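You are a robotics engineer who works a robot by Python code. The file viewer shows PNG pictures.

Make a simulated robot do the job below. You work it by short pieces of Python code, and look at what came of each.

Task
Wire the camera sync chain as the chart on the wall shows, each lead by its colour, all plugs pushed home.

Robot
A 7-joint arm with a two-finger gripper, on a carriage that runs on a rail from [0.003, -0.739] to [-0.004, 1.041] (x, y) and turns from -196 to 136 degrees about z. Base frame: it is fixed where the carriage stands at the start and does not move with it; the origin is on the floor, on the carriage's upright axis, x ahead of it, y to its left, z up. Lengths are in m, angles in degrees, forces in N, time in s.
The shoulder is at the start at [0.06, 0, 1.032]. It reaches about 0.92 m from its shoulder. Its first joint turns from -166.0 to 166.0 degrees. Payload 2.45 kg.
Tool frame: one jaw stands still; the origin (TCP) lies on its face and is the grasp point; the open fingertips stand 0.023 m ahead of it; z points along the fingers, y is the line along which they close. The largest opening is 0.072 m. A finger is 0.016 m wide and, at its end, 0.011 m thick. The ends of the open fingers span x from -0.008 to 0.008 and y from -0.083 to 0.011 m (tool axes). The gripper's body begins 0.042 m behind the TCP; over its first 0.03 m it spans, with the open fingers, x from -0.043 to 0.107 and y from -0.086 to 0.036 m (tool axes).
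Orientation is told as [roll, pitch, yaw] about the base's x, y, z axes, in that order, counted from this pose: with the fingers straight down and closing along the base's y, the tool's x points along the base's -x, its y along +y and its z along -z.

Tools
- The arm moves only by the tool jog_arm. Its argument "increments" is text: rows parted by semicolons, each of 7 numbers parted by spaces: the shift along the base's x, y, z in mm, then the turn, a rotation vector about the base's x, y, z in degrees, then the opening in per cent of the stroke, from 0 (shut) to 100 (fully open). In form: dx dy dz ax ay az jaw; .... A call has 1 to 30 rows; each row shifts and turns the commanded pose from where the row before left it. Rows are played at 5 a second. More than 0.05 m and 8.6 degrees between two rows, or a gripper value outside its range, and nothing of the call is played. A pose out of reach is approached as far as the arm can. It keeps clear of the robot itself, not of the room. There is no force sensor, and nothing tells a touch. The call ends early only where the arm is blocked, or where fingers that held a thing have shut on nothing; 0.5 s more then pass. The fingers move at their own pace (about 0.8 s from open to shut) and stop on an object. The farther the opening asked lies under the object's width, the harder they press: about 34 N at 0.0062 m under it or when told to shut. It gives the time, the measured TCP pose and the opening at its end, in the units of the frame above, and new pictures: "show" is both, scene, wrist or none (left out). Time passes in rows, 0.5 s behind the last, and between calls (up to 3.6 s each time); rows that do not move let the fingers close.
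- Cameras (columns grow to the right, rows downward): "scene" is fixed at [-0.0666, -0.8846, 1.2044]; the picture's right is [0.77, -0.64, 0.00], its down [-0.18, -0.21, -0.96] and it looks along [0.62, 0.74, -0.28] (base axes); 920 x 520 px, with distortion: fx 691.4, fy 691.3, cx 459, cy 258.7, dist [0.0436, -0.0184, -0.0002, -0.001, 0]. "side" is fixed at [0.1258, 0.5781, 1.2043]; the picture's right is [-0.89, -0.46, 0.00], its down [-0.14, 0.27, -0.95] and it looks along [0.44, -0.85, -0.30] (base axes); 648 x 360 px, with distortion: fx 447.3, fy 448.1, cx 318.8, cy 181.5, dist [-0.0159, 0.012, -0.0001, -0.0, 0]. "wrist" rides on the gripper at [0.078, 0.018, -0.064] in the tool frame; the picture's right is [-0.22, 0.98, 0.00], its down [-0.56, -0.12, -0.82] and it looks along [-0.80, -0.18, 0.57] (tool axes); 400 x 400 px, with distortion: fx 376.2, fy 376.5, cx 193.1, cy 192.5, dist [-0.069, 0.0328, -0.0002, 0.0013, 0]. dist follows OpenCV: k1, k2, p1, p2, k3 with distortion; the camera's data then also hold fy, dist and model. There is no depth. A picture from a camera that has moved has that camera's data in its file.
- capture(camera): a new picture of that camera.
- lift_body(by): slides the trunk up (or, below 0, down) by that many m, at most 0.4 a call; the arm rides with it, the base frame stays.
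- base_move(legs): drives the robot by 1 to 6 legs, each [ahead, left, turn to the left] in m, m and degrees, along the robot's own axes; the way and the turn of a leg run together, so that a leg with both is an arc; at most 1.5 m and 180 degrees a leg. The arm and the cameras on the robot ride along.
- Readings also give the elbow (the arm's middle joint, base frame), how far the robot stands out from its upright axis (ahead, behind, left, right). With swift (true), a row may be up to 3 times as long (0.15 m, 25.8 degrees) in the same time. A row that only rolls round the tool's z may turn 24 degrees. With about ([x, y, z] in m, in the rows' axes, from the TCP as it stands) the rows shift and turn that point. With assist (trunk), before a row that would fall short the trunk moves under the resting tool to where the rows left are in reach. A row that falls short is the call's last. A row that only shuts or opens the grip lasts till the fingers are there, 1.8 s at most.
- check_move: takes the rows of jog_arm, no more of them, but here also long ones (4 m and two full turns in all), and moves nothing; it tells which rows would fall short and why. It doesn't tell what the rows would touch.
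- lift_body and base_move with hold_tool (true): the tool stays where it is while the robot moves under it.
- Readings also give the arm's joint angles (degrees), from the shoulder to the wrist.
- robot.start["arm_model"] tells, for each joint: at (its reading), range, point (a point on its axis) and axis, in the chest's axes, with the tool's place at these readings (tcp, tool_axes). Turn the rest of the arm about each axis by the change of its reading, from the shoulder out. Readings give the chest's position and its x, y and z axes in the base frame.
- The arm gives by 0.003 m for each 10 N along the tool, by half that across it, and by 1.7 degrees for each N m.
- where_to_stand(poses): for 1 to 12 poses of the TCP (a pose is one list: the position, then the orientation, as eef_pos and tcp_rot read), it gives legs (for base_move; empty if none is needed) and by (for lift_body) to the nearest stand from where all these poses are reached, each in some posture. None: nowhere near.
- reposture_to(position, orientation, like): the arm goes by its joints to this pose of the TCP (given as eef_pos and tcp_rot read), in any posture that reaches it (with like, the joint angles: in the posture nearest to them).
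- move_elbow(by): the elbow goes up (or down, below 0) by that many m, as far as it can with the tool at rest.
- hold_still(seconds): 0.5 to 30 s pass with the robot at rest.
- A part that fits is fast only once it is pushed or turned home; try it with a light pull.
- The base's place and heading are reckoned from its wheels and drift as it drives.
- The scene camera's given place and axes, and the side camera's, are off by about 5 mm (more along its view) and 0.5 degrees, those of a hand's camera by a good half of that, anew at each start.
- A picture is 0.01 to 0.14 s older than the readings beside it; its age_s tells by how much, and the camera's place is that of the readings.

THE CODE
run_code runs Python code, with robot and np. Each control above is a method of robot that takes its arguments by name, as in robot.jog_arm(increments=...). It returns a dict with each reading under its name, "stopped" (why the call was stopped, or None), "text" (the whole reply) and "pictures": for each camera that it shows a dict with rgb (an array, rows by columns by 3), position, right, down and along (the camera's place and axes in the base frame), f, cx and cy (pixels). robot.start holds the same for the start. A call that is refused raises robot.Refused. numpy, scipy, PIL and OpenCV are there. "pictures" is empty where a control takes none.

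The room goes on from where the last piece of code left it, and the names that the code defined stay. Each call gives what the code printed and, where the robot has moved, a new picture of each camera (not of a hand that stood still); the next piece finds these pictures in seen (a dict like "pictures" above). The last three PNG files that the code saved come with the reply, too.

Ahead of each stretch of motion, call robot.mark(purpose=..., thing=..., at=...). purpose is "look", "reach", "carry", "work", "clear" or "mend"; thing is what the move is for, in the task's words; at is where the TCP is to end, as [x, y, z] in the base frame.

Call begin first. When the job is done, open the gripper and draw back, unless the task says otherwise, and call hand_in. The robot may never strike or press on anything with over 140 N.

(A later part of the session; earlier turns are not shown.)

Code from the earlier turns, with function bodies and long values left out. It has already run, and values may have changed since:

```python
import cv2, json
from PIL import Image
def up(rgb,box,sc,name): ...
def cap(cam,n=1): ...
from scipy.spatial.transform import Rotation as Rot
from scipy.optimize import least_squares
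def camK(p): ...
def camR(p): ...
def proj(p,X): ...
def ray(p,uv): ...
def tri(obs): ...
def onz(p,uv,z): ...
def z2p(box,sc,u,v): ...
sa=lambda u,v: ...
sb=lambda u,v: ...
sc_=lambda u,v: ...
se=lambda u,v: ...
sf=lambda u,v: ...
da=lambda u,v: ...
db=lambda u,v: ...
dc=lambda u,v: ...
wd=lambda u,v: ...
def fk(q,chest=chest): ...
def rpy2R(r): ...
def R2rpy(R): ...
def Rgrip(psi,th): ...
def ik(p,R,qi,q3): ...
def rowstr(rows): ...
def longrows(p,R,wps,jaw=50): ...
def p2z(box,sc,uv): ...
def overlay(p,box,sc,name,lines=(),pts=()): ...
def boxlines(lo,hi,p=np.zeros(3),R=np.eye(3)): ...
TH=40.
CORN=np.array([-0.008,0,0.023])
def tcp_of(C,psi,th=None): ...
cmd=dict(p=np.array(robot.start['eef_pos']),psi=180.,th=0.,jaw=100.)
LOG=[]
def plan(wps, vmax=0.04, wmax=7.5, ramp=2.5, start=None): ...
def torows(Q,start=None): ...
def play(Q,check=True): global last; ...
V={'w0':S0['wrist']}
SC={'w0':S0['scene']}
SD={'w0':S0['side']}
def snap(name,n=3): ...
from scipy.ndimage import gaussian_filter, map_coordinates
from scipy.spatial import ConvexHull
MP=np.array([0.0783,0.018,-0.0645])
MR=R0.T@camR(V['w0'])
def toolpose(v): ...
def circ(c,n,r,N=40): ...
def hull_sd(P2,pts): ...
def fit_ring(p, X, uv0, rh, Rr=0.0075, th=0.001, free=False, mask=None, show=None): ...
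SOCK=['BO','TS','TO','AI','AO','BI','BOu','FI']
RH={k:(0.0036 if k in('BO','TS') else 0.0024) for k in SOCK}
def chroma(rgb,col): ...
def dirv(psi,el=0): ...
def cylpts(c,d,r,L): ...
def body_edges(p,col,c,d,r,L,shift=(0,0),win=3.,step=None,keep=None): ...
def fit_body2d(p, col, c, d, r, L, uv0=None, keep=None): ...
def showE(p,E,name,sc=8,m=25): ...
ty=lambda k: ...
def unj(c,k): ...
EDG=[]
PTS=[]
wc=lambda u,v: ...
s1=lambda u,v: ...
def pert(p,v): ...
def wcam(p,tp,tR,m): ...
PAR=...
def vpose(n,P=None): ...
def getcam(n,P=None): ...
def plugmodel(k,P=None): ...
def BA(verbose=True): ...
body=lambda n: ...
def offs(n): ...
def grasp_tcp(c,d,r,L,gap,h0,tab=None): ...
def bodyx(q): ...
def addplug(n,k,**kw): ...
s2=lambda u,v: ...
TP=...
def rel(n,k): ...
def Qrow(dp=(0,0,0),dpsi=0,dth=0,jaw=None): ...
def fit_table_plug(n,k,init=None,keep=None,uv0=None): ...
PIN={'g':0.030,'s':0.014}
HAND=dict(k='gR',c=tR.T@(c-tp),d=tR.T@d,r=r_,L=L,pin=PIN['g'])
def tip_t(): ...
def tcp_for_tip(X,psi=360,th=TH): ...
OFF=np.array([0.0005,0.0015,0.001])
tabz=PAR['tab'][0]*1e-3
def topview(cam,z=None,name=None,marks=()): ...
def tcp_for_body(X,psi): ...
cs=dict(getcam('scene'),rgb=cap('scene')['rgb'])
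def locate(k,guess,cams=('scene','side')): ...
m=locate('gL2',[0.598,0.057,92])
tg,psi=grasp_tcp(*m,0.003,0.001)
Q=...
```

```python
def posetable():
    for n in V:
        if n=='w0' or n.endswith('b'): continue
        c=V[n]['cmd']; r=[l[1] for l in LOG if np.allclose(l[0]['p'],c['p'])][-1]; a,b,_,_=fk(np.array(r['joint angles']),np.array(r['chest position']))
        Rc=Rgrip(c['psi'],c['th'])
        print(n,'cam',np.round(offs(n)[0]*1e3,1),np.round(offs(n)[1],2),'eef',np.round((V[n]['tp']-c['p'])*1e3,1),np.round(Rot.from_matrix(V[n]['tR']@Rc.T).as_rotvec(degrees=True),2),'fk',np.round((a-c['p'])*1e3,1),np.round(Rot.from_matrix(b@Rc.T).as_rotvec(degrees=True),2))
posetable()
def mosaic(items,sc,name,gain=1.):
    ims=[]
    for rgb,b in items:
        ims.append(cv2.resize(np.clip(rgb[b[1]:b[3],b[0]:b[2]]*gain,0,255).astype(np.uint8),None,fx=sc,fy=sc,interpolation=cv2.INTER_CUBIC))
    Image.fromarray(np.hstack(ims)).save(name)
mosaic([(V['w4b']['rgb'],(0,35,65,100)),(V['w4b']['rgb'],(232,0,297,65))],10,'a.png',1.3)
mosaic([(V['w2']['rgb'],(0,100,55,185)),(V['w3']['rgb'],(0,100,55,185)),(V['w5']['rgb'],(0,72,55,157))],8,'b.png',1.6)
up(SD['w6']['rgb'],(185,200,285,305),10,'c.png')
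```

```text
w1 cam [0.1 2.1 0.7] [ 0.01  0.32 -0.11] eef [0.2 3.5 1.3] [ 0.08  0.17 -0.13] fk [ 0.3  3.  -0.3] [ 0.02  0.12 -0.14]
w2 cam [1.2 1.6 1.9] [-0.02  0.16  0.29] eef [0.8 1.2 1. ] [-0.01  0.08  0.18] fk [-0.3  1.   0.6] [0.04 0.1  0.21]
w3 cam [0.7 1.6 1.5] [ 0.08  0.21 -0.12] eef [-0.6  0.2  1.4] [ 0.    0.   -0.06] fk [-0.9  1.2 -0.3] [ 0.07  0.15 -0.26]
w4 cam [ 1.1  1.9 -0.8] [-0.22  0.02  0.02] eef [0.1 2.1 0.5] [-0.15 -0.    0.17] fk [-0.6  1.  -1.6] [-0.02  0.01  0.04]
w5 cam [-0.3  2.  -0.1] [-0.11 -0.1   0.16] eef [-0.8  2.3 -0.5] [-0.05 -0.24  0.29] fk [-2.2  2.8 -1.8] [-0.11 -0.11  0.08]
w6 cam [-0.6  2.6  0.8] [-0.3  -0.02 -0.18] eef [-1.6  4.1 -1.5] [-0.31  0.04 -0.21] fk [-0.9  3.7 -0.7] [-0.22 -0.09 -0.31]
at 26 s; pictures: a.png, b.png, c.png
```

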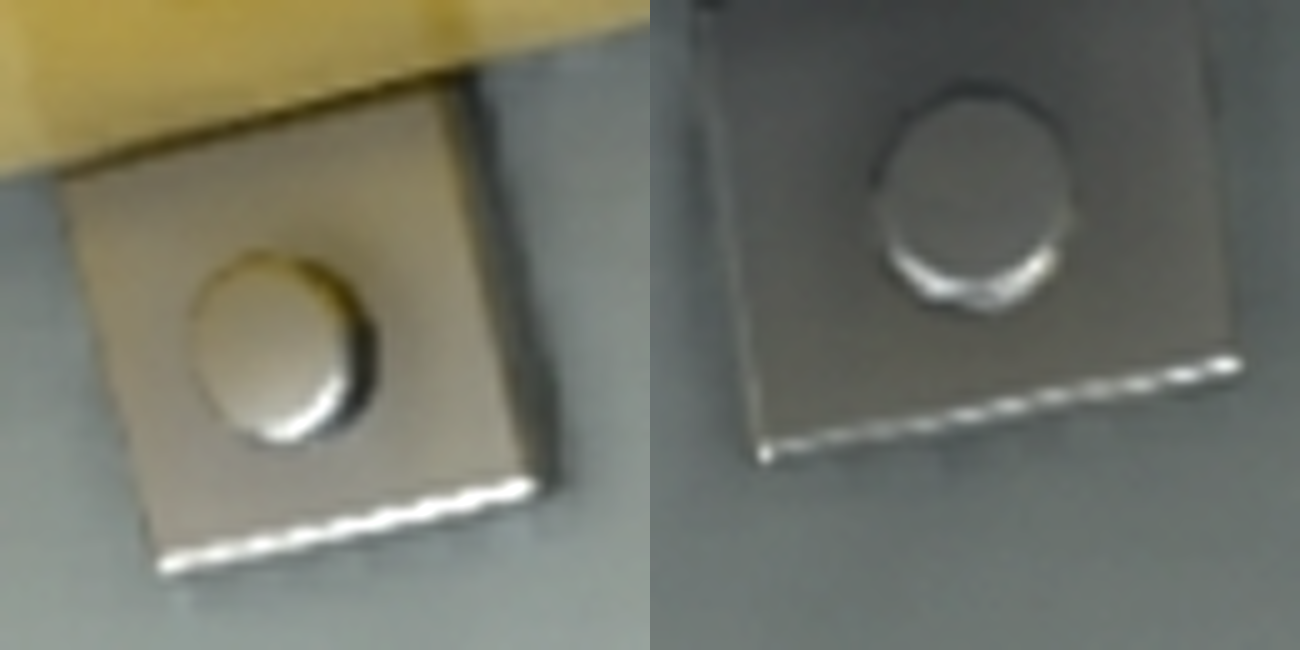

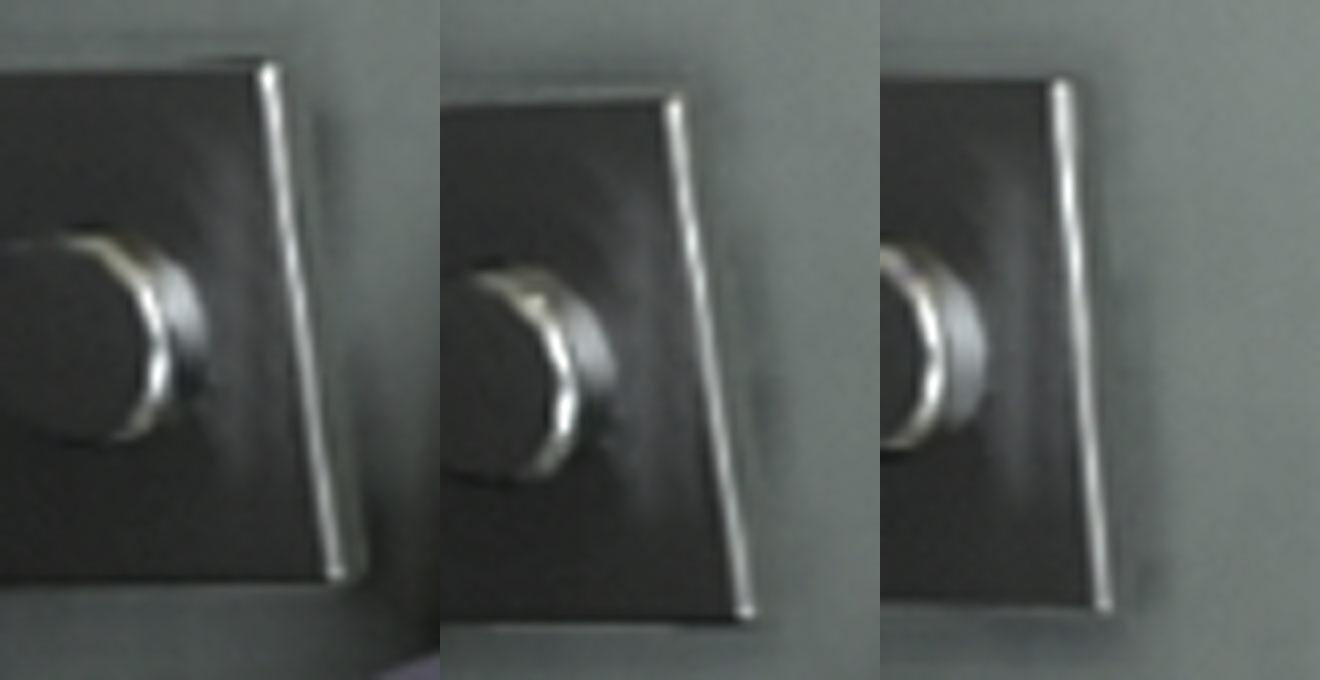

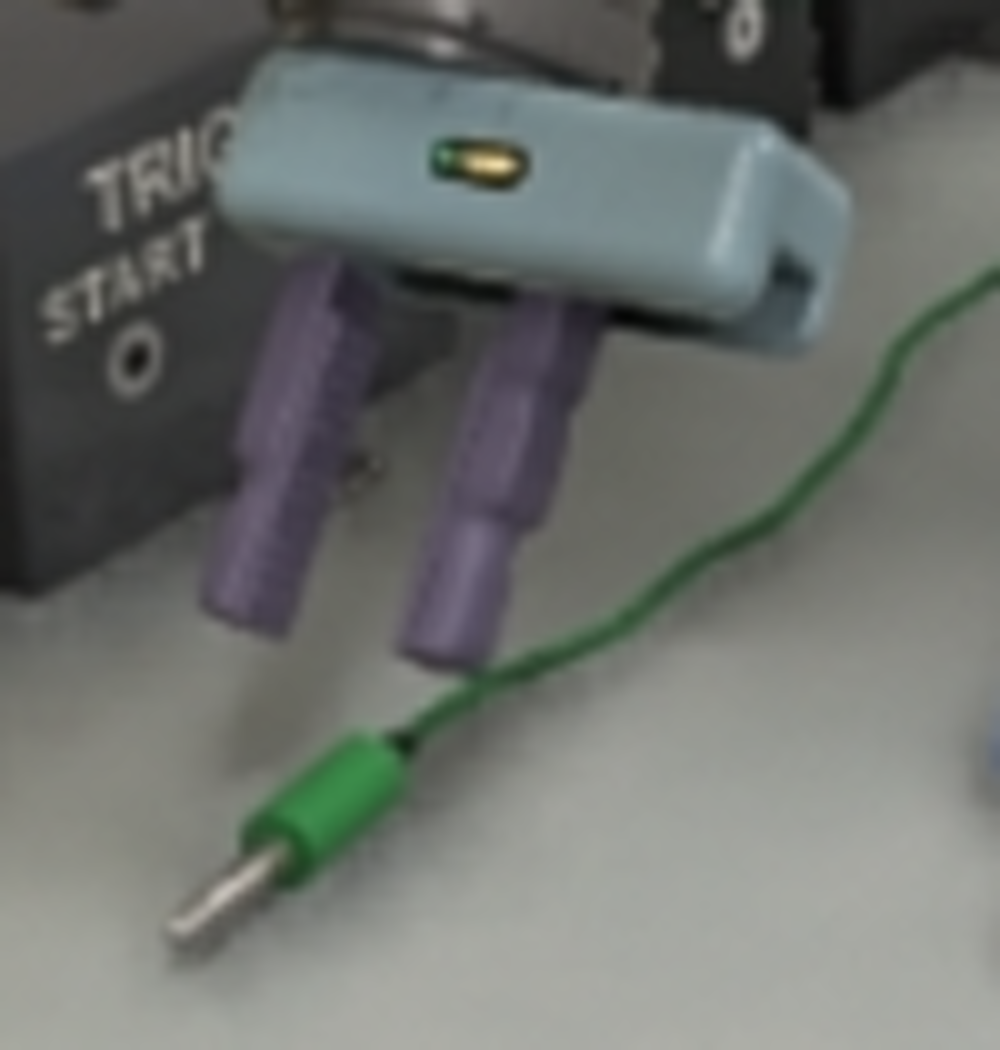

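```python
def toolpose(v):
    if 'tpose' not in v:
        R=camR(v)@MR.T; p=v['position']-R@MP
        v['tpose']=(0.6*p+0.4*v['tp'],Rot.from_rotvec(0.35*Rot.from_matrix(v['tR']@R.T).as_rotvec()).as_matrix()@R)
    return v['tpose']
BOX={'Bu':['BO'],'T':['TS','TO'],'A':['AI','AO'],'B':['BI','BOu'],'F':['FI']}
PAR['brk']=np.array([24.,11.5,2.])
def brk(b,s,P=None):
    P=P or PAR; y=np.mean([P[k][1] for k in BOX[b]])+s*P['brk'][1]
    return np.array([P['line'][0]+P['line'][1]*(y+200)/1000-P['brk'][0],y+P['line'][1]*P['brk'][0]/1000,P['tab'][0]+P['brk'][2]])*1e-3
EXTRA=[('brk',['brk'],lambda P:(P['brk'][2:]-2)/.7)]; XV=set()
dep=lambda n:[n] if n in('scene','side') else ['v'+n,'mount']
def addbrk(n,b,s,uv,sg=0.6):
    XV.add(n); EXTRA.append((n+b+str(s),dep(n)+BOX[b]+['line','brk','tab'],lambda P:(proj(getcam(n,P),brk(b,s,P))[0]-uv)/sg))
addbrk('w4b','Bu',1,z2p((0,35),10,165,566));addbrk('w4b','Bu',-1,z2p((0,35),10,530,487))
addbrk('w4b','T',1,z2p((232,0),10,765-650,453));addbrk('w4b','T',-1,z2p((232,0),10,1234-650,362))
addbrk('w2','B',-1,z2p((0,100),8,267,68));addbrk('w2','B',1,z2p((0,100),8,336,574))
addbrk('w3','B',-1,z2p((0,100),8,672-440,100));addbrk('w3','B',1,z2p((0,100),8,745-440,612))
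addbrk('w5','B',-1,z2p((0,72),8,1061-880,84));addbrk('w5','B',1,z2p((0,72),8,1103-880,605))
addbrk('w1','B',-1,wc(297,508),.8)
addbrk('w0','A',-1,wd(988,303),.8);addbrk('w0','A',1,wd(1056,295),.8)
def BA(verbose=True):
    views=sorted({e[0] for e in EDG+PTS}|{t[1] for t in TP}|XV)
    for n in views:
        if n not in('scene','side'): PAR.setdefault('v'+n,np.zeros(6))
    B=list(EXTRA)
    for c in('scene','side'): B.append((c,[c],lambda P,c=c:P[c]/np.r_[[6]*3,[.5]*3]))
    B.append(('mount',['mount'],lambda P:P['mount']/np.r_[[3]*3,[.3]*3])); B.append(('fat',['fat'],lambda P:P['fat']/.2))
    for n in views:
        if 'v'+n in PAR: B.append(('v'+n,['v'+n],lambda P,n=n:P['v'+n]/np.r_[[.5]*3,[.08]*3]))
    for k in SOCK: B.append(('ln'+k,[k,'line'],lambda P,k=k:np.r_[P[k][0]-P['line'][0]-P['line'][1]*(P[k][1]+200)/1000,P[k][2]-P['line'][2]]/.15))
    for n,k,uv,s in PTS: B.append((n+k,dep(n)+[k],lambda P,n=n,k=k,uv=uv,s=s:(proj(getcam(n,P),P[k]*1e-3)[0]-uv)/s))
    for n,k,E,s in EDG: B.append((n+k,dep(n)+[k,'tab','dim','fat'],lambda P,n=n,k=k,E=E,s=s:(hull_sd(proj(getcam(n,P),cylpts(*plugmodel(k,P))),E)-P['fat'][{'scene':0,'side':1}.get(n,2)])/s))
    def ft(P,c,n,x,uv,s):
        tp,tR=vpose(n,P); return (proj(getcam(n if c=='wrist' else c,P),tp+tR@np.array(x))[0]-uv)/s
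    for t in TP: B.append(('T'+t[0]+t[1],dep(t[1])+([t[0]] if t[0]!='wrist' else []),lambda P,t=t:ft(P,*t)))
    keys=list(PAR); off=dict(zip(keys,np.r_[0,np.cumsum([len(PAR[k]) for k in keys])])); N=sum(len(v) for v in PAR.values())
    for it in range(6):
        H=np.eye(N)*1e-6;g=np.zeros(N);res=[]
        for name,ds,f in B:
            r=f(PAR); J=[];ix=[]
            for k in dict.fromkeys(ds):
                for i in range(len(PAR[k])):
                    Q=dict(PAR);Q[k]=PAR[k].astype(float).copy();Q[k][i]+=1e-3; J.append((f(Q)-r)/1e-3); ix.append(off[k]+i)
            J=np.array(J).T; w=1/np.sqrt(1+(r/2.5)**2); H[np.ix_(ix,ix)]+=J.T@(J*w[:,None]); g[ix]+=J.T@(r*w); res.append((name,r))
        dx=-np.linalg.solve(H,g)
        for k in keys: PAR[k]=PAR[k]+dx[off[k]:off[k]+len(PAR[k])]
        if np.abs(dx).max()<0.03: break
    sd=np.sqrt(np.diag(np.linalg.inv(H)))
    for k in keys:
        if verbose is True or k in verbose: print(k,np.round(PAR[k],2),'+-',np.round(sd[off[k]:off[k]+len(PAR[k])],2))
    print('large',[(n,np.round(r,1)) for n,r in res if len(r)<=6 and np.abs(r).max()>2])
E=addplug('w6','gL2',keep=lambda e:e[0]<193 or e[1]<88); showE(V['w6'],E,'a.png',6)
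TP+=[('side','w6',[-.008,0.0006,.023],z2p((185,200),10,287,640),.6)]
BA(['mount','tab','dim','line','brk','gL2','BO','TS','TO','scene','side']+['v'+n for n in V]); rel('w6','gL2')
```

```text
scene [-5.3  -1.73  0.27  0.37  0.24  0.39] +- [1.13 1.34 0.97 0.04 0.07 0.08]
side [-1.95  0.16  2.46 -0.12 -0.   -0.01] +- [2.04 1.23 1.5  0.07 0.08 0.11]
mount [ 1.21 -2.46 -0.08 -0.24  0.06 -0.15] +- [0.43 0.39 0.44 0.1  0.09 0.1 ]
tab [800.61] +- [0.49]
dim [ 7.44 29.97  5.89 28.24] +- [0.08 0.19 0.13 0.45]
line [703.08  -3.9  840.44] +- [0.4  1.55 0.51]
BO [702.03  63.93 840.44] +- [0.55 0.58 0.53]
TS [702.39 -26.04 840.46] +- [0.48 0.51 0.53]
TO [702.68 -96.25 840.47] +- [0.44 0.48 0.53]
vw0 [ 0.29  0.24 -0.14  0.06 -0.    0.03] +- [0.46 0.47 0.44 0.07 0.07 0.07]
vw1 [ 0.5   0.12  0.29  0.01 -0.04 -0.  ] +- [0.3  0.28 0.38 0.08 0.08 0.07]
vw2 [-0.08  0.06 -0.03 -0.   -0.01  0.  ] +- [0.3  0.27 0.37 0.08 0.08 0.08]
gL2 [595.66  49.74  96.46] +- [0.48 0.48 0.55]
brk [21.09 11.34  1.84] +- [0.42 0.09 0.53]
vw3 [-0.08 -0.17 -0.13 -0.    0.   -0.  ] +- [0.35 0.28 0.44 0.08 0.08 0.08]
vw4b [ 0.03  0.04  0.16  0.01 -0.    0.  ] +- [0.4  0.41 0.45 0.08 0.08 0.07]
vw5 [-0.53 -0.31 -0.38 -0.    0.02 -0.01] +- [0.36 0.28 0.45 0.08 0.08 0.08]
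vw6 [-0.07  0.03  0.2   0.    0.    0.  ] +- [0.43 0.45 0.44 0.08 0.08 0.08]
large []
corner above table 35.35, gap 0.57, behind front 20.42, yaw diff 0.28
at 26 s; pictures: a.png
```

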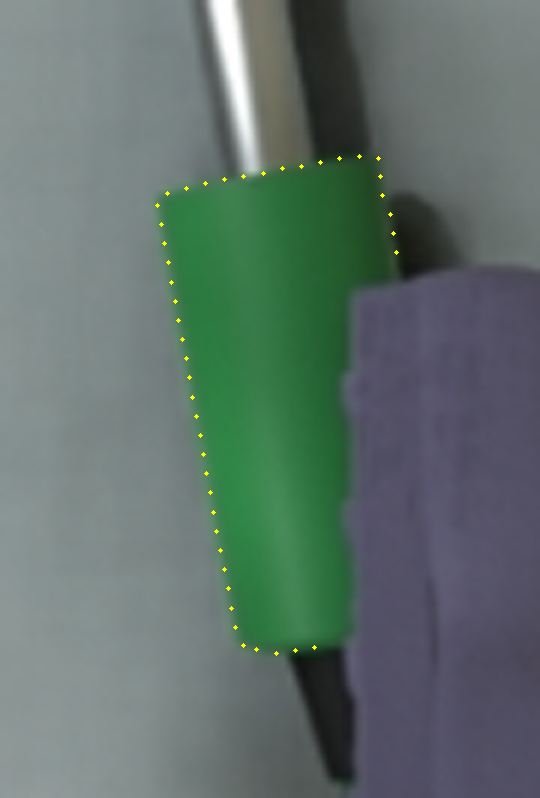

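```python
def descend_grip(n,k,gap=0.002,h0=0.001,fwd=0.001,jaw=None):
    tg,psi=grasp_tcp(*plugmodel(k),gap,h0); tg=tg+dirv(psi)*fwd
    psi+=360*round((cmd['psi']-psi)/360)
    tp,tR=vpose(n); dpsi=(psi-np.degrees(np.arctan2(tR[0,1],-tR[1,1]))+180)%360-180
    p1=cmd['p']+tg-tp; j=cmd['jaw'] if jaw is None else jaw
    Q=list(plan([(p1+[0,0,0.014],cmd['psi']+dpsi,TH,j),(p1,cmd['psi']+dpsi,TH,j)],vmax=0.012,ramp=2))
    Q.append(Q[-1].copy()); Q.append(np.r_[Q[-1][:5],0]); return play(Q)
descend_grip('w6','gL2'); snap('w7'); print(offs('w7'))
def body_edges(p,col,c,d,r,L,shift=(0,0),win=3.,step=None,keep=None):
    P2=proj(p,cylpts(c,d,r,L))+shift; h=ConvexHull(P2); H=P2[np.r_[h.vertices,h.vertices[0]]]
    s=np.r_[0,np.cumsum(np.linalg.norm(np.diff(H,axis=0),axis=1))]; step=step or max(1,s[-1]/80)
    img=p['rgb'].astype(float); ch=chroma(p['rgb'],col)/(img.mean(2)+8); out=[]
    for t in np.arange(0,s[-1]-1e-6,step):
        i=np.searchsorted(s,t,'right')-1; e=(H[i+1]-H[i])/(s[i+1]-s[i]); q=H[i]+e*(t-s[i]); n=np.array([e[1],-e[0]])
        ts=np.arange(-win,win+.01,.2); S=q+np.outer(ts,n)
        if keep is not None and not keep(q): continue
        if S.min()<0 or S[:,0].max()>img.shape[1]-1 or S[:,1].max()>img.shape[0]-1: continue
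        pr=map_coordinates(ch,[S[:,1],S[:,0]],order=1)
        if pr[:3].mean()<0.25 or pr[-3:].mean()>0.4*pr[:3].mean(): continue
        C=np.array([map_coordinates(img[...,k],[S[:,1],S[:,0]],order=1) for k in range(3)])
        g=gaussian_filter(np.linalg.norm(np.diff(C,axis=1),axis=0),2); j=g.argmax(); w=np.clip(g-0.5*g[j],0,None); w[np.abs(np.arange(len(g))-j)>8]=0
        e2=q+n*((w*(ts[:-1]+.1)).sum()/w.sum())
        if keep is None or keep(e2): out.append(e2)
    return np.array(out)
keepF=lambda e:e[0]<193 or e[1]<87
def toolcam(n): return wcam(V[n],np.zeros(3),np.eye(3),PAR['mount'])
FW=np.array([np.cos(np.radians(TH)),0,np.sin(np.radians(TH))]); UP=np.array([FW[2],0,-FW[0]]); LF=np.array([0,-1.,0])
def handmodel(v,r,L):
    # v: centre ahead of the corner, left, up (mm); yaw left, pitch up (deg)
    e=dirv(v[3],v[4]); return CORN+(FW*v[0]+LF*v[1]+UP*v[2])*1e-3,FW*e[0]+LF*e[1]+UP*e[2],r,L
def inhand(n,k,up0=None,sup=0.5,spitch=1.,name=None):
    _,_,r,L=plugmodel(k); p=toolcam(n); v0=np.array([16.5-L*500,r*1e3-0.7,up0 or r*1e3-1,0,0])
    E=fit_body2d(p,k[0],*handmodel(v0,r,L),keep=keepF)
    s=least_squares(lambda v:np.r_[(hull_sd(proj(p,cylpts(*handmodel(v,r,L))),E)-PAR['fat'][2])/.5,(v[2]-v0[2])/sup,v[4]/spitch,v[3]/.7],v0,loss='soft_l1',f_scale=1)
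    print(n,'in hand',np.round(s.x,2),'+-',np.round(np.sqrt(np.diag(np.linalg.inv(s.jac.T@s.jac))),2),'n',len(E),'rms %.2f'%(np.sqrt(np.mean(s.fun[:len(E)]**2))*.5))
    c,d,_,_=handmodel(s.x,r,L); pin=PIN[ty(k)]
    if name:
        hl=lambda P:(lambda h:P[np.r_[h,h[0]]])(ConvexHull(proj(p,P)).vertices)
        overlay(dict(p,rgb=np.clip(p['rgb']*1.4,0,255).astype(np.uint8)),(110,0,240,200),6,name,[hl(cylpts(c,d,r,L)),hl(cylpts(c+d*(L+pin)/2,d,PINR[ty(k)],pin))])
    return dict(k=k,c=c,d=d,r=r,L=L,pin=pin,v=s.x)
PINR={'g':0.00315,'s':0.00175}
def tableup(n,k):
    tp,tR=vpose(n); return (plugmodel(k)[0][2]-(tp+tR@CORN)[2])*1e3
print(tableup('w7','gL2'),tableup('w3','gR'))
for n in('w3','w4b','w5'): inhand(n,'gR',sup=5,spitch=5)
inhand('w7','gL2',sup=5,spitch=5)
HAND=inhand('w7','gL2',tableup('w7','gL2'),name='a.png')
```

```text
rows 7 t 27.9 stopped None pos [0.6068, 0.0377, 0.8239] err mm [-0.5  0.2 -0.4] deg [-0.29 -0.11 -0.11] open 0.0137 q [-18.8, 67.2, -44.3, 90.9, -68.8, -100.6, -124.9] chest [-0.0002, 0.0012, 1.0322]
(array([-0.0003,  0.0008,  0.0003]), array([-0.2743, -0.2115, -0.0739]))
6.3034947985664 6.469949998612945
w3 in hand [ 0.16  6.56  6.36 -0.12  0.36] +- [0.11 0.1  0.35 0.36 1.19] n 41 rms 0.25
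w4b in hand [ 0.23  6.56  6.04 -0.07  0.82] +- [0.1  0.09 0.34 0.31 1.08] n 41 rms 0.28
w5 in hand [0.21 6.56 6.28 0.05 0.18] +- [0.11 0.09 0.34 0.35 1.2 ] n 41 rms 0.30
w7 in hand [2.31 6.58 6.61 0.88 0.73] +- [0.13 0.1  0.32 0.39 1.42] n 33 rms 0.24
w7 in hand [2.29 6.57 6.65 0.55 0.44] +- [0.09 0.08 0.27 0.3  0.88] n 33 rms 0.24
at 28 s; pictures: scene, wrist, side, a.png
```

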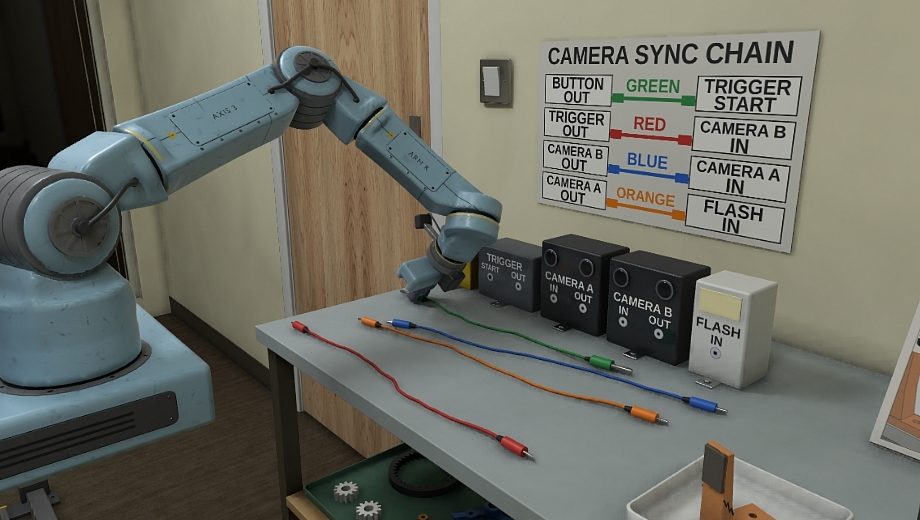

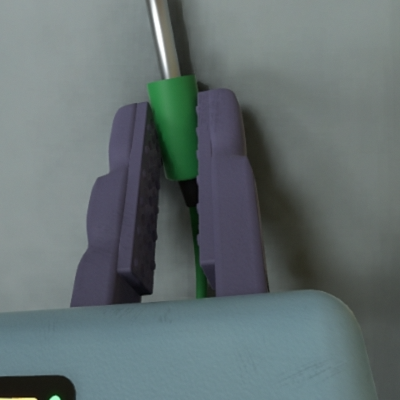

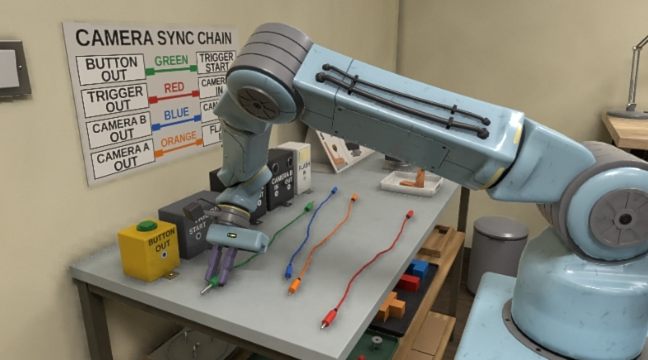

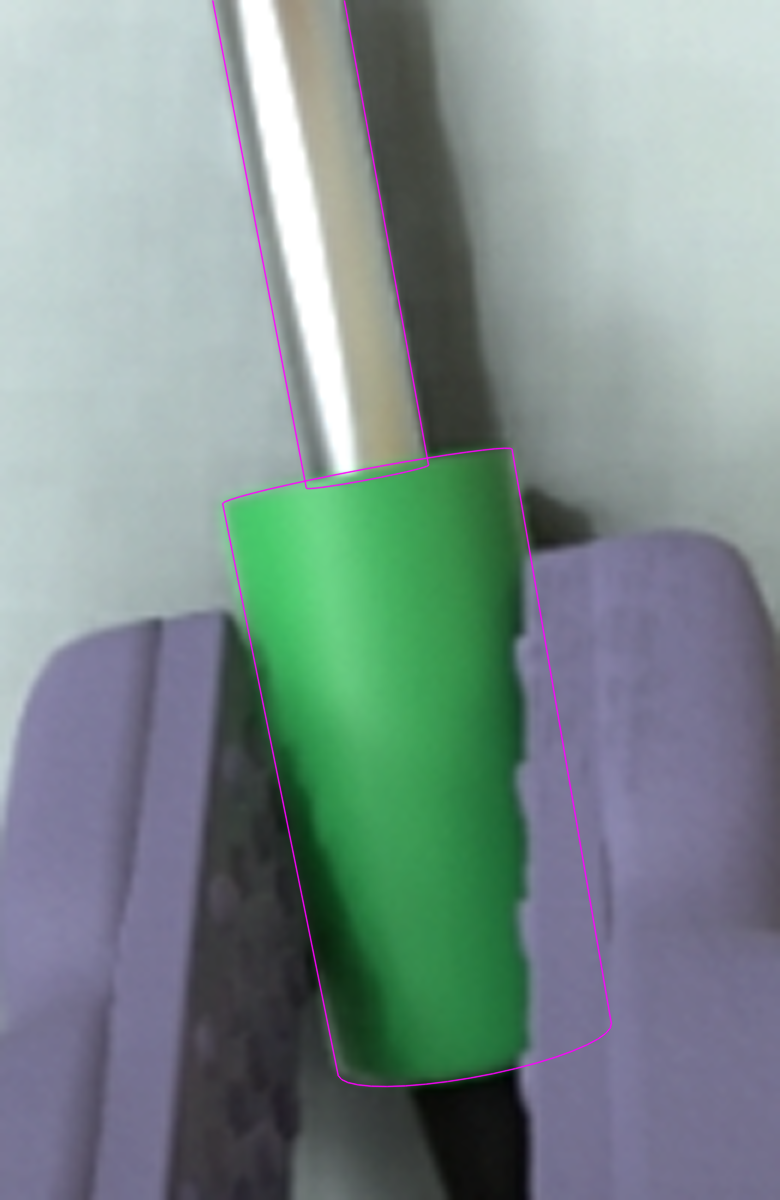

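```python
OFF=np.array([0.0003,0.0015,0.0])
tg=tcp_for_tip(PAR['BO']*1e-3+[-0.0045,0,0])-OFF
Q=plan([(cmd['p']+[-0.001,0.010,0.016],455,TH,0),([0.603,0.072,0.858],415,TH,0),(tg+[-0.012,0.001,0],364,TH,0),(tg,360,TH,0)],vmax=0.012,wmax=7.5,ramp=2.5)
print(len(Q),np.round([(q[:3]+Rgrip(q[3],q[4])@tip_t()) for q in Q],3))
robot.mark(purpose='carry',thing='green plug to BUTTON OUT',at=[float(v) for v in tg])
play(Q); snap('w8'); print(offs('w8'))
H8=inhand('w8','gL2',HAND['v'][2])
def plugoutline(cam,tp,tR,H=None):
    H=H or HAND; hl=lambda P:(lambda h:P[np.r_[h,h[0]]])(ConvexHull(proj(cam,P)).vertices)
    c,d=tp+tR@H['c'],tR@H['d']
    return [hl(cylpts(c,d,H['r'],H['L'])),hl(cylpts(c+d*(H['L']+H['pin'])/2,d,PINR[ty(H['k'])],H['pin']))]
def preview(n,s,b,lines=True):
    tp,tR=vpose(n); X=PAR[s]*1e-3; ring=[np.r_[circ(X,[1,0,0],r),circ(X,[1,0,0],r)[:1]] for r in(0.007,RH[s])]
    print('tip - socket mm',np.round((tp+tR@tip_t()-X)*1e3,2),'dir',np.round(np.degrees(tR@HAND['d']),2)[1:])
    cw=getcam(n); overlay(dict(cw,rgb=np.clip(cw['rgb']*1.3,0,255).astype(np.uint8)),(70,0,260,130),7,'a.png',(plugoutline(cw,tp,tR)+ring) if lines else [],[brk(b,1),brk(b,-1)] if lines else [])
    rows=[]
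    for cn,D in(('scene',SC),('side',SD)):
        c=dict(getcam(cn),rgb=np.clip(D[n]['rgb']*1.4,0,255).astype(np.uint8)); u,v=proj(c,X-[0.012,0,0])[0].astype(int); bx=(u-24,v-17,u+24,v+17)
        rows.append(np.hstack([overlay(c,bx,14,None),overlay(c,bx,14,None,plugoutline(c,tp,tR)+ring)]))
    Image.fromarray(np.vstack(rows)).save('b.png')
preview('w8','BO','Bu')
```

```text
18 [[0.594 0.093 0.811]
 [0.594 0.097 0.817]
 [0.595 0.104 0.826]
 [0.6   0.112 0.832]
 [0.607 0.118 0.836]
 [0.613 0.122 0.839]
 [0.619 0.123 0.841]
 [0.626 0.123 0.842]
 [0.632 0.12  0.842]
 [0.639 0.115 0.842]
 [0.647 0.109 0.842]
 [0.654 0.101 0.842]
 [0.662 0.093 0.841]
 [0.67  0.084 0.841]
 [0.677 0.074 0.841]
 [0.688 0.065 0.84 ]
 [0.695 0.063 0.84 ]
 [0.697 0.062 0.84 ]]
rows 18 t 31.8 stopped None pos [0.642, 0.0563, 0.8558] err mm [ 0.7  0.9 -0.4] deg [0.23 0.1  0.09] open 0.0137 q [-40.5, 58.3, -47.7, 113.4, -36.2, -38.5, -95.0] chest [-0.0003, 0.0012, 1.0317]
(array([ 0.0007,  0.0017, -0.    ]), array([0.1345, 0.0623, 0.1218]))
w8 in hand [2.25 6.63 6.63 0.94 0.27] +- [0.07 0.08 0.27 0.27 0.77] n 44 rms 0.30
tip - socket mm [-4.09  0.37 -0.09] dir [0.67 0.38]
at 32 s; pictures: scene, wrist, side, a.png, b.png
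```

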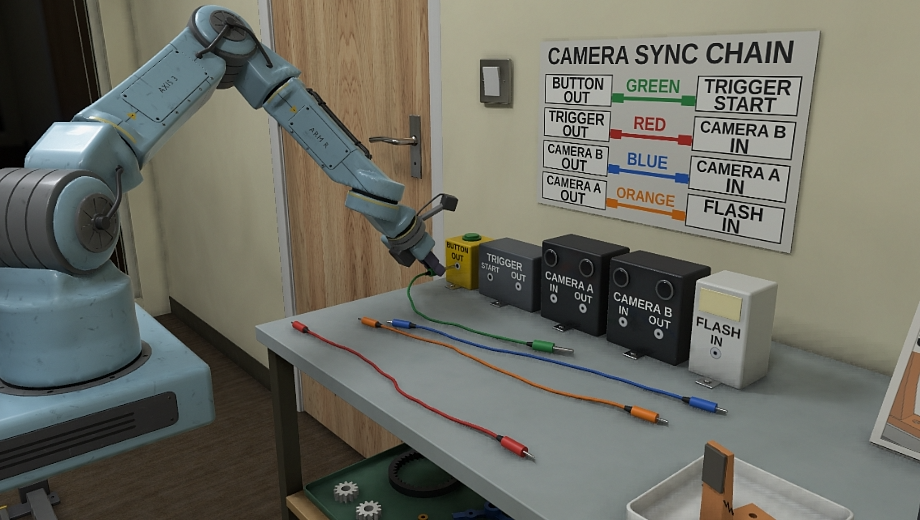

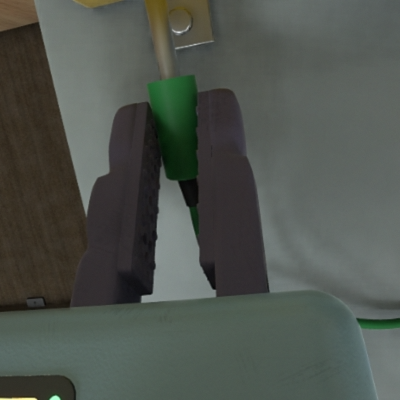

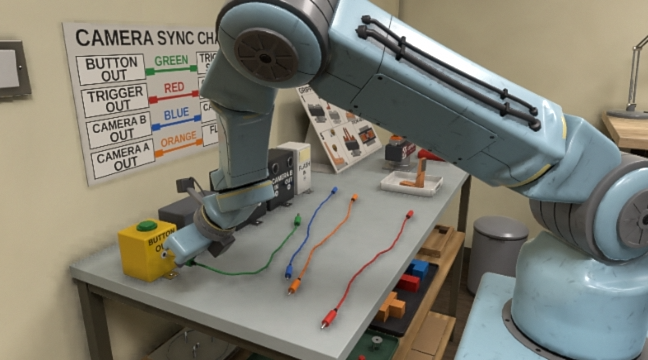

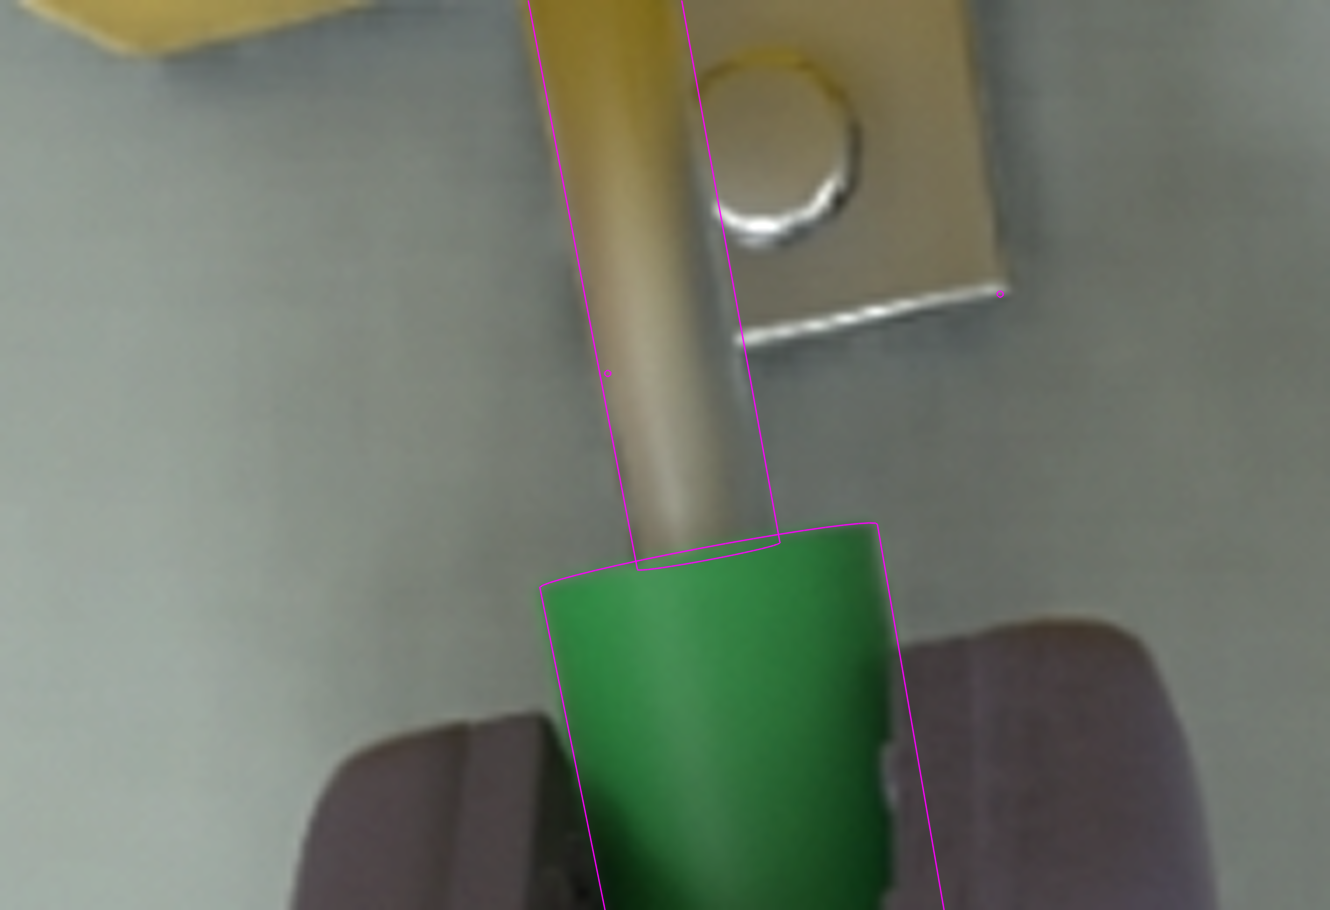

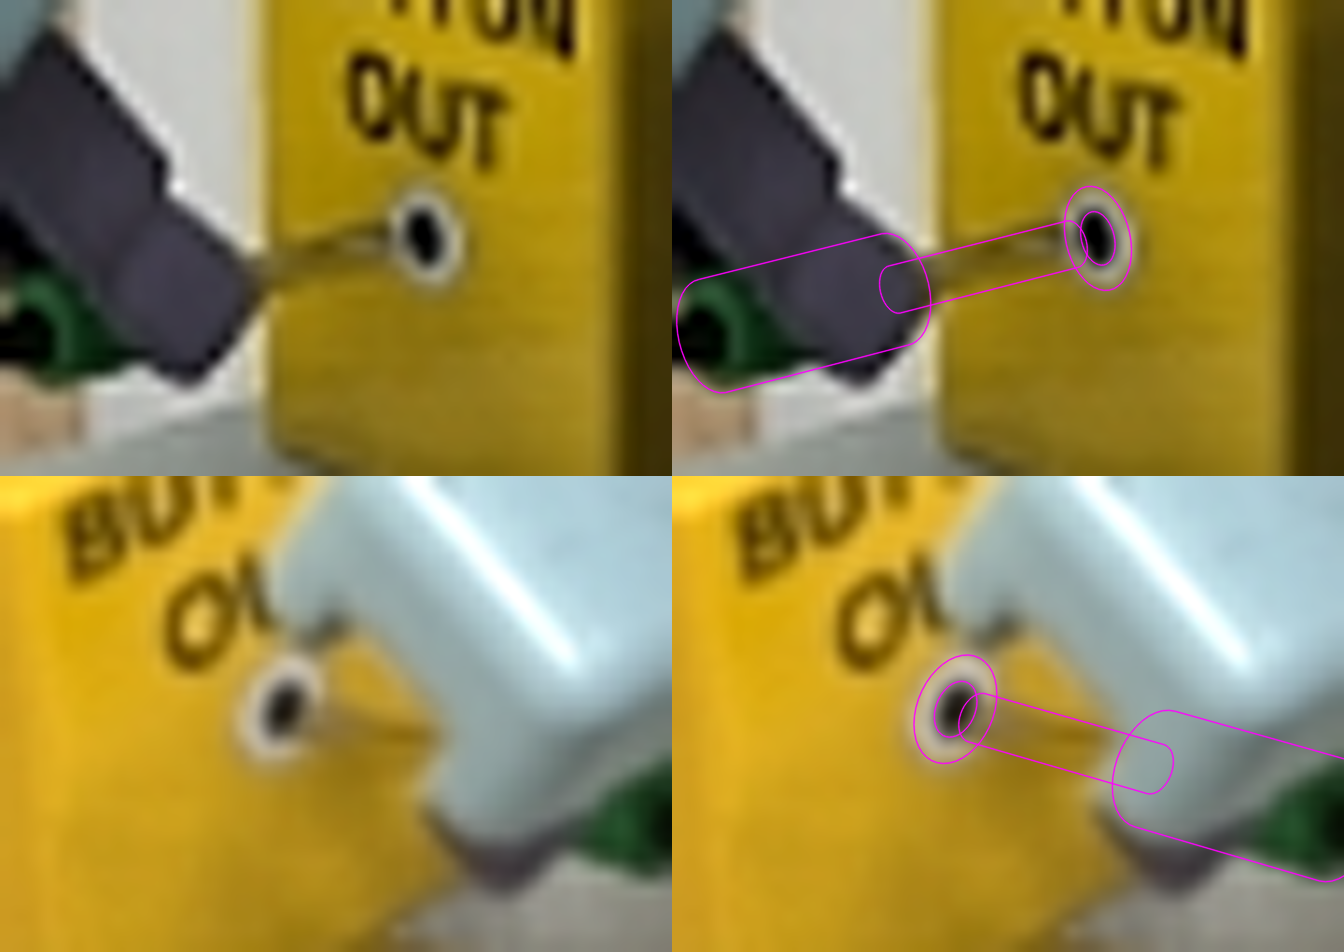

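```python
HAND=H8
addbrk('w8','Bu',-1,z2p((70,0),7,1001,288)); BA(['BO','vw8'])
def tiperr(n,s):
    tp,tR=vpose(n); d=tR@HAND['d']; return tp+tR@tip_t()-PAR[s]*1e-3,np.degrees(d[1])+np.degrees(PAR['line'][1]/1000)
def start_in(n,s,depths):
    e,yaw=tiperr(n,s); print('err',np.round(e*1e3,2),round(yaw,2))
    tipc=cmd['p']+Rgrip(cmd['psi'],cmd['th'])@tip_t(); global MOUTH
    MOUTH=tipc-e; psi=cmd['psi']-0.8*yaw
    ax=dirv(-np.degrees(PAR['line'][1]/1000))
    return play([np.r_[tcp_for_tip(MOUTH+ax*x*1e-3,psi),psi,TH,0] for x in depths],False)
robot.mark(purpose='work',thing='push green plug into BUTTON OUT',at=[float(v) for v in tcp_for_tip(PAR['BO']*1e-3+[0.030,0,0])])
start_in('w8','BO',[-3,-1.5,0.5,3,6]); snap('w9'); print(offs('w9'))
inhand('w9','gL2',HAND['v'][2]); preview('w9','BO','Bu')
```

```text
BO [702.11  63.86 840.46] +- [0.5  0.46 0.53]
vw8 [-0.13  0.05 -0.01  0.    0.    0.  ] +- [0.37 0.39 0.5  0.08 0.08 0.08]
large []
err [-4.35  0.85 -0.28] 0.85
rows 5 t 33.1 stopped None pos [0.6518, 0.0558, 0.8563] err mm [ 0.2  0.5 -0.2] deg [ 0.38 -0.    0.3 ] open 0.0137 q [-39.6, 58.6, -46.9, 111.3, -37.9, -36.7, -93.8] chest [-0.0001, 0.0013, 1.0317]
(array([ 0.0002,  0.0011, -0.0004]), array([0.3248, 0.0555, 0.1809]))
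w9 in hand [2.25 6.62 6.6  0.88 0.18] +- [0.08 0.08 0.28 0.28 0.81] n 42 rms 0.32
tip - socket mm [ 5.62 -0.56 -0.28] dir [0.43 0.22]
at 33 s; pictures: scene, wrist, side, a.png, b.png
```

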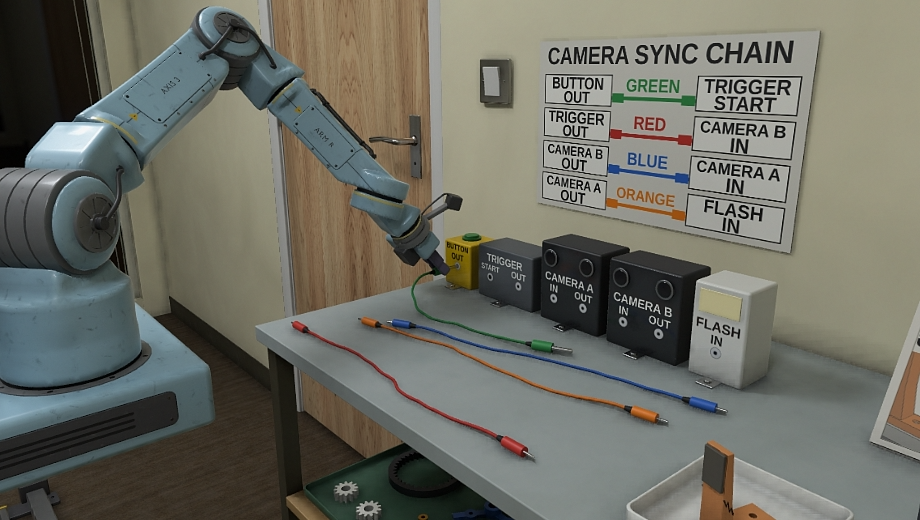

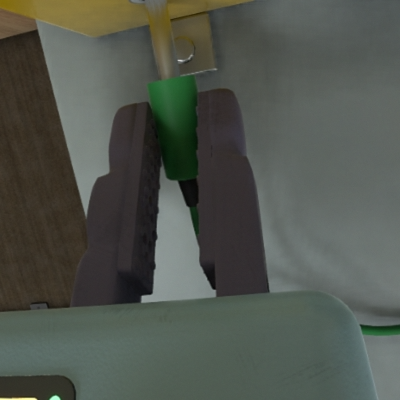

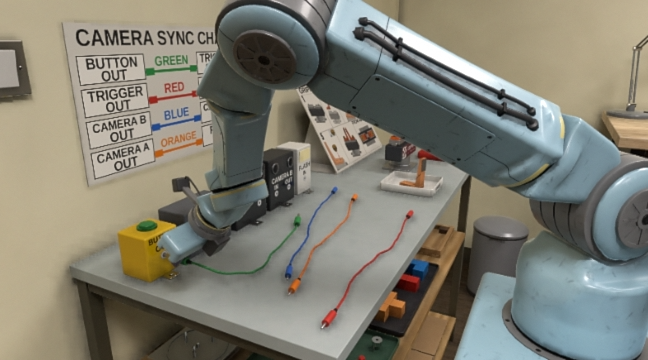

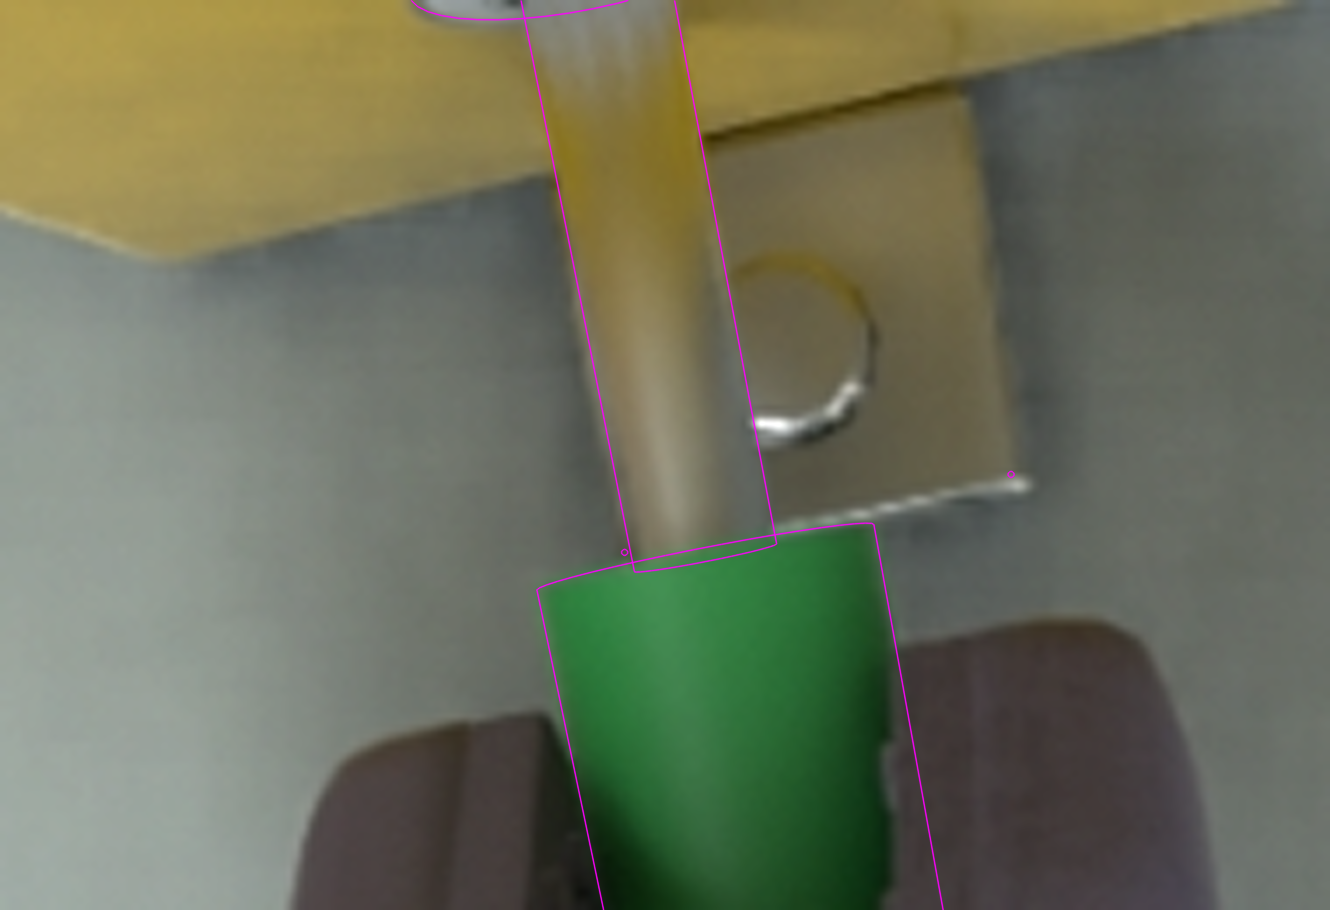

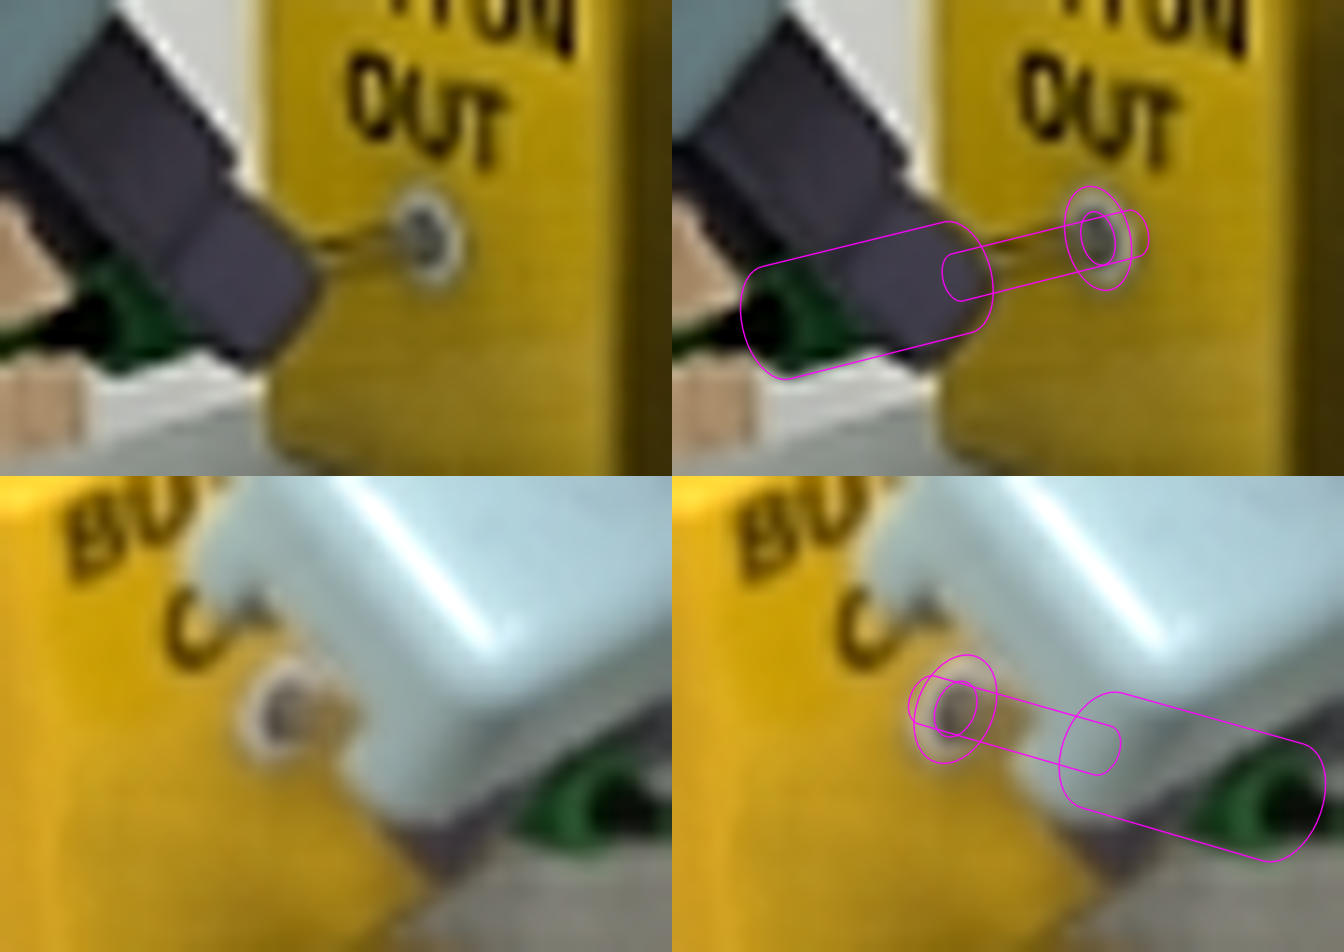

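```python
def depthrow(x,jaw=0):
    ax=dirv(-np.degrees(PAR['line'][1]/1000)); over=max(0,x-HAND['pin']*1e3)
    return np.r_[tcp_for_tip(MOUTH+ax*x*1e-3+[0,0,-0.2e-3*over],cmd['psi']),cmd['psi'],TH,jaw]
play([depthrow(x) for x in(9,14,19,24,28,31,33.5,33.5)],False); snap('w10'); print(offs('w10'))
H=inhand('w10','gL2',HAND['v'][2]); H0=HAND; HAND=H; preview('w10','BO','Bu'); HAND=H0
up(np.clip(V['w10']['rgb']*1.5,0,255).astype(np.uint8),(110,40,240,130),10,'c.png')
```

```text
rows 8 t 34.8 stopped None pos [0.675, 0.0569, 0.856] err mm [-4.1  1.5  0.2] deg [0.31 0.4  0.44] open 0.0137 q [-36.7, 58.9, -44.7, 106.0, -44.0, -33.1, -90.6] chest [-0.0011, 0.0007, 1.0315]
(array([-0.0044,  0.0016, -0.0004]), array([0.2363, 0.4394, 0.3125]))
w10 in hand [2.2  6.71 6.44 0.7  0.39] +- [0.11 0.11 0.41 0.34 1.05] n 27 rms 0.39
tip - socket mm [28.34  0.11 -1.49] dir [ 0.33 -0.04]
at 35 s; pictures: scene, wrist, side, a.png, b.png, c.png
```

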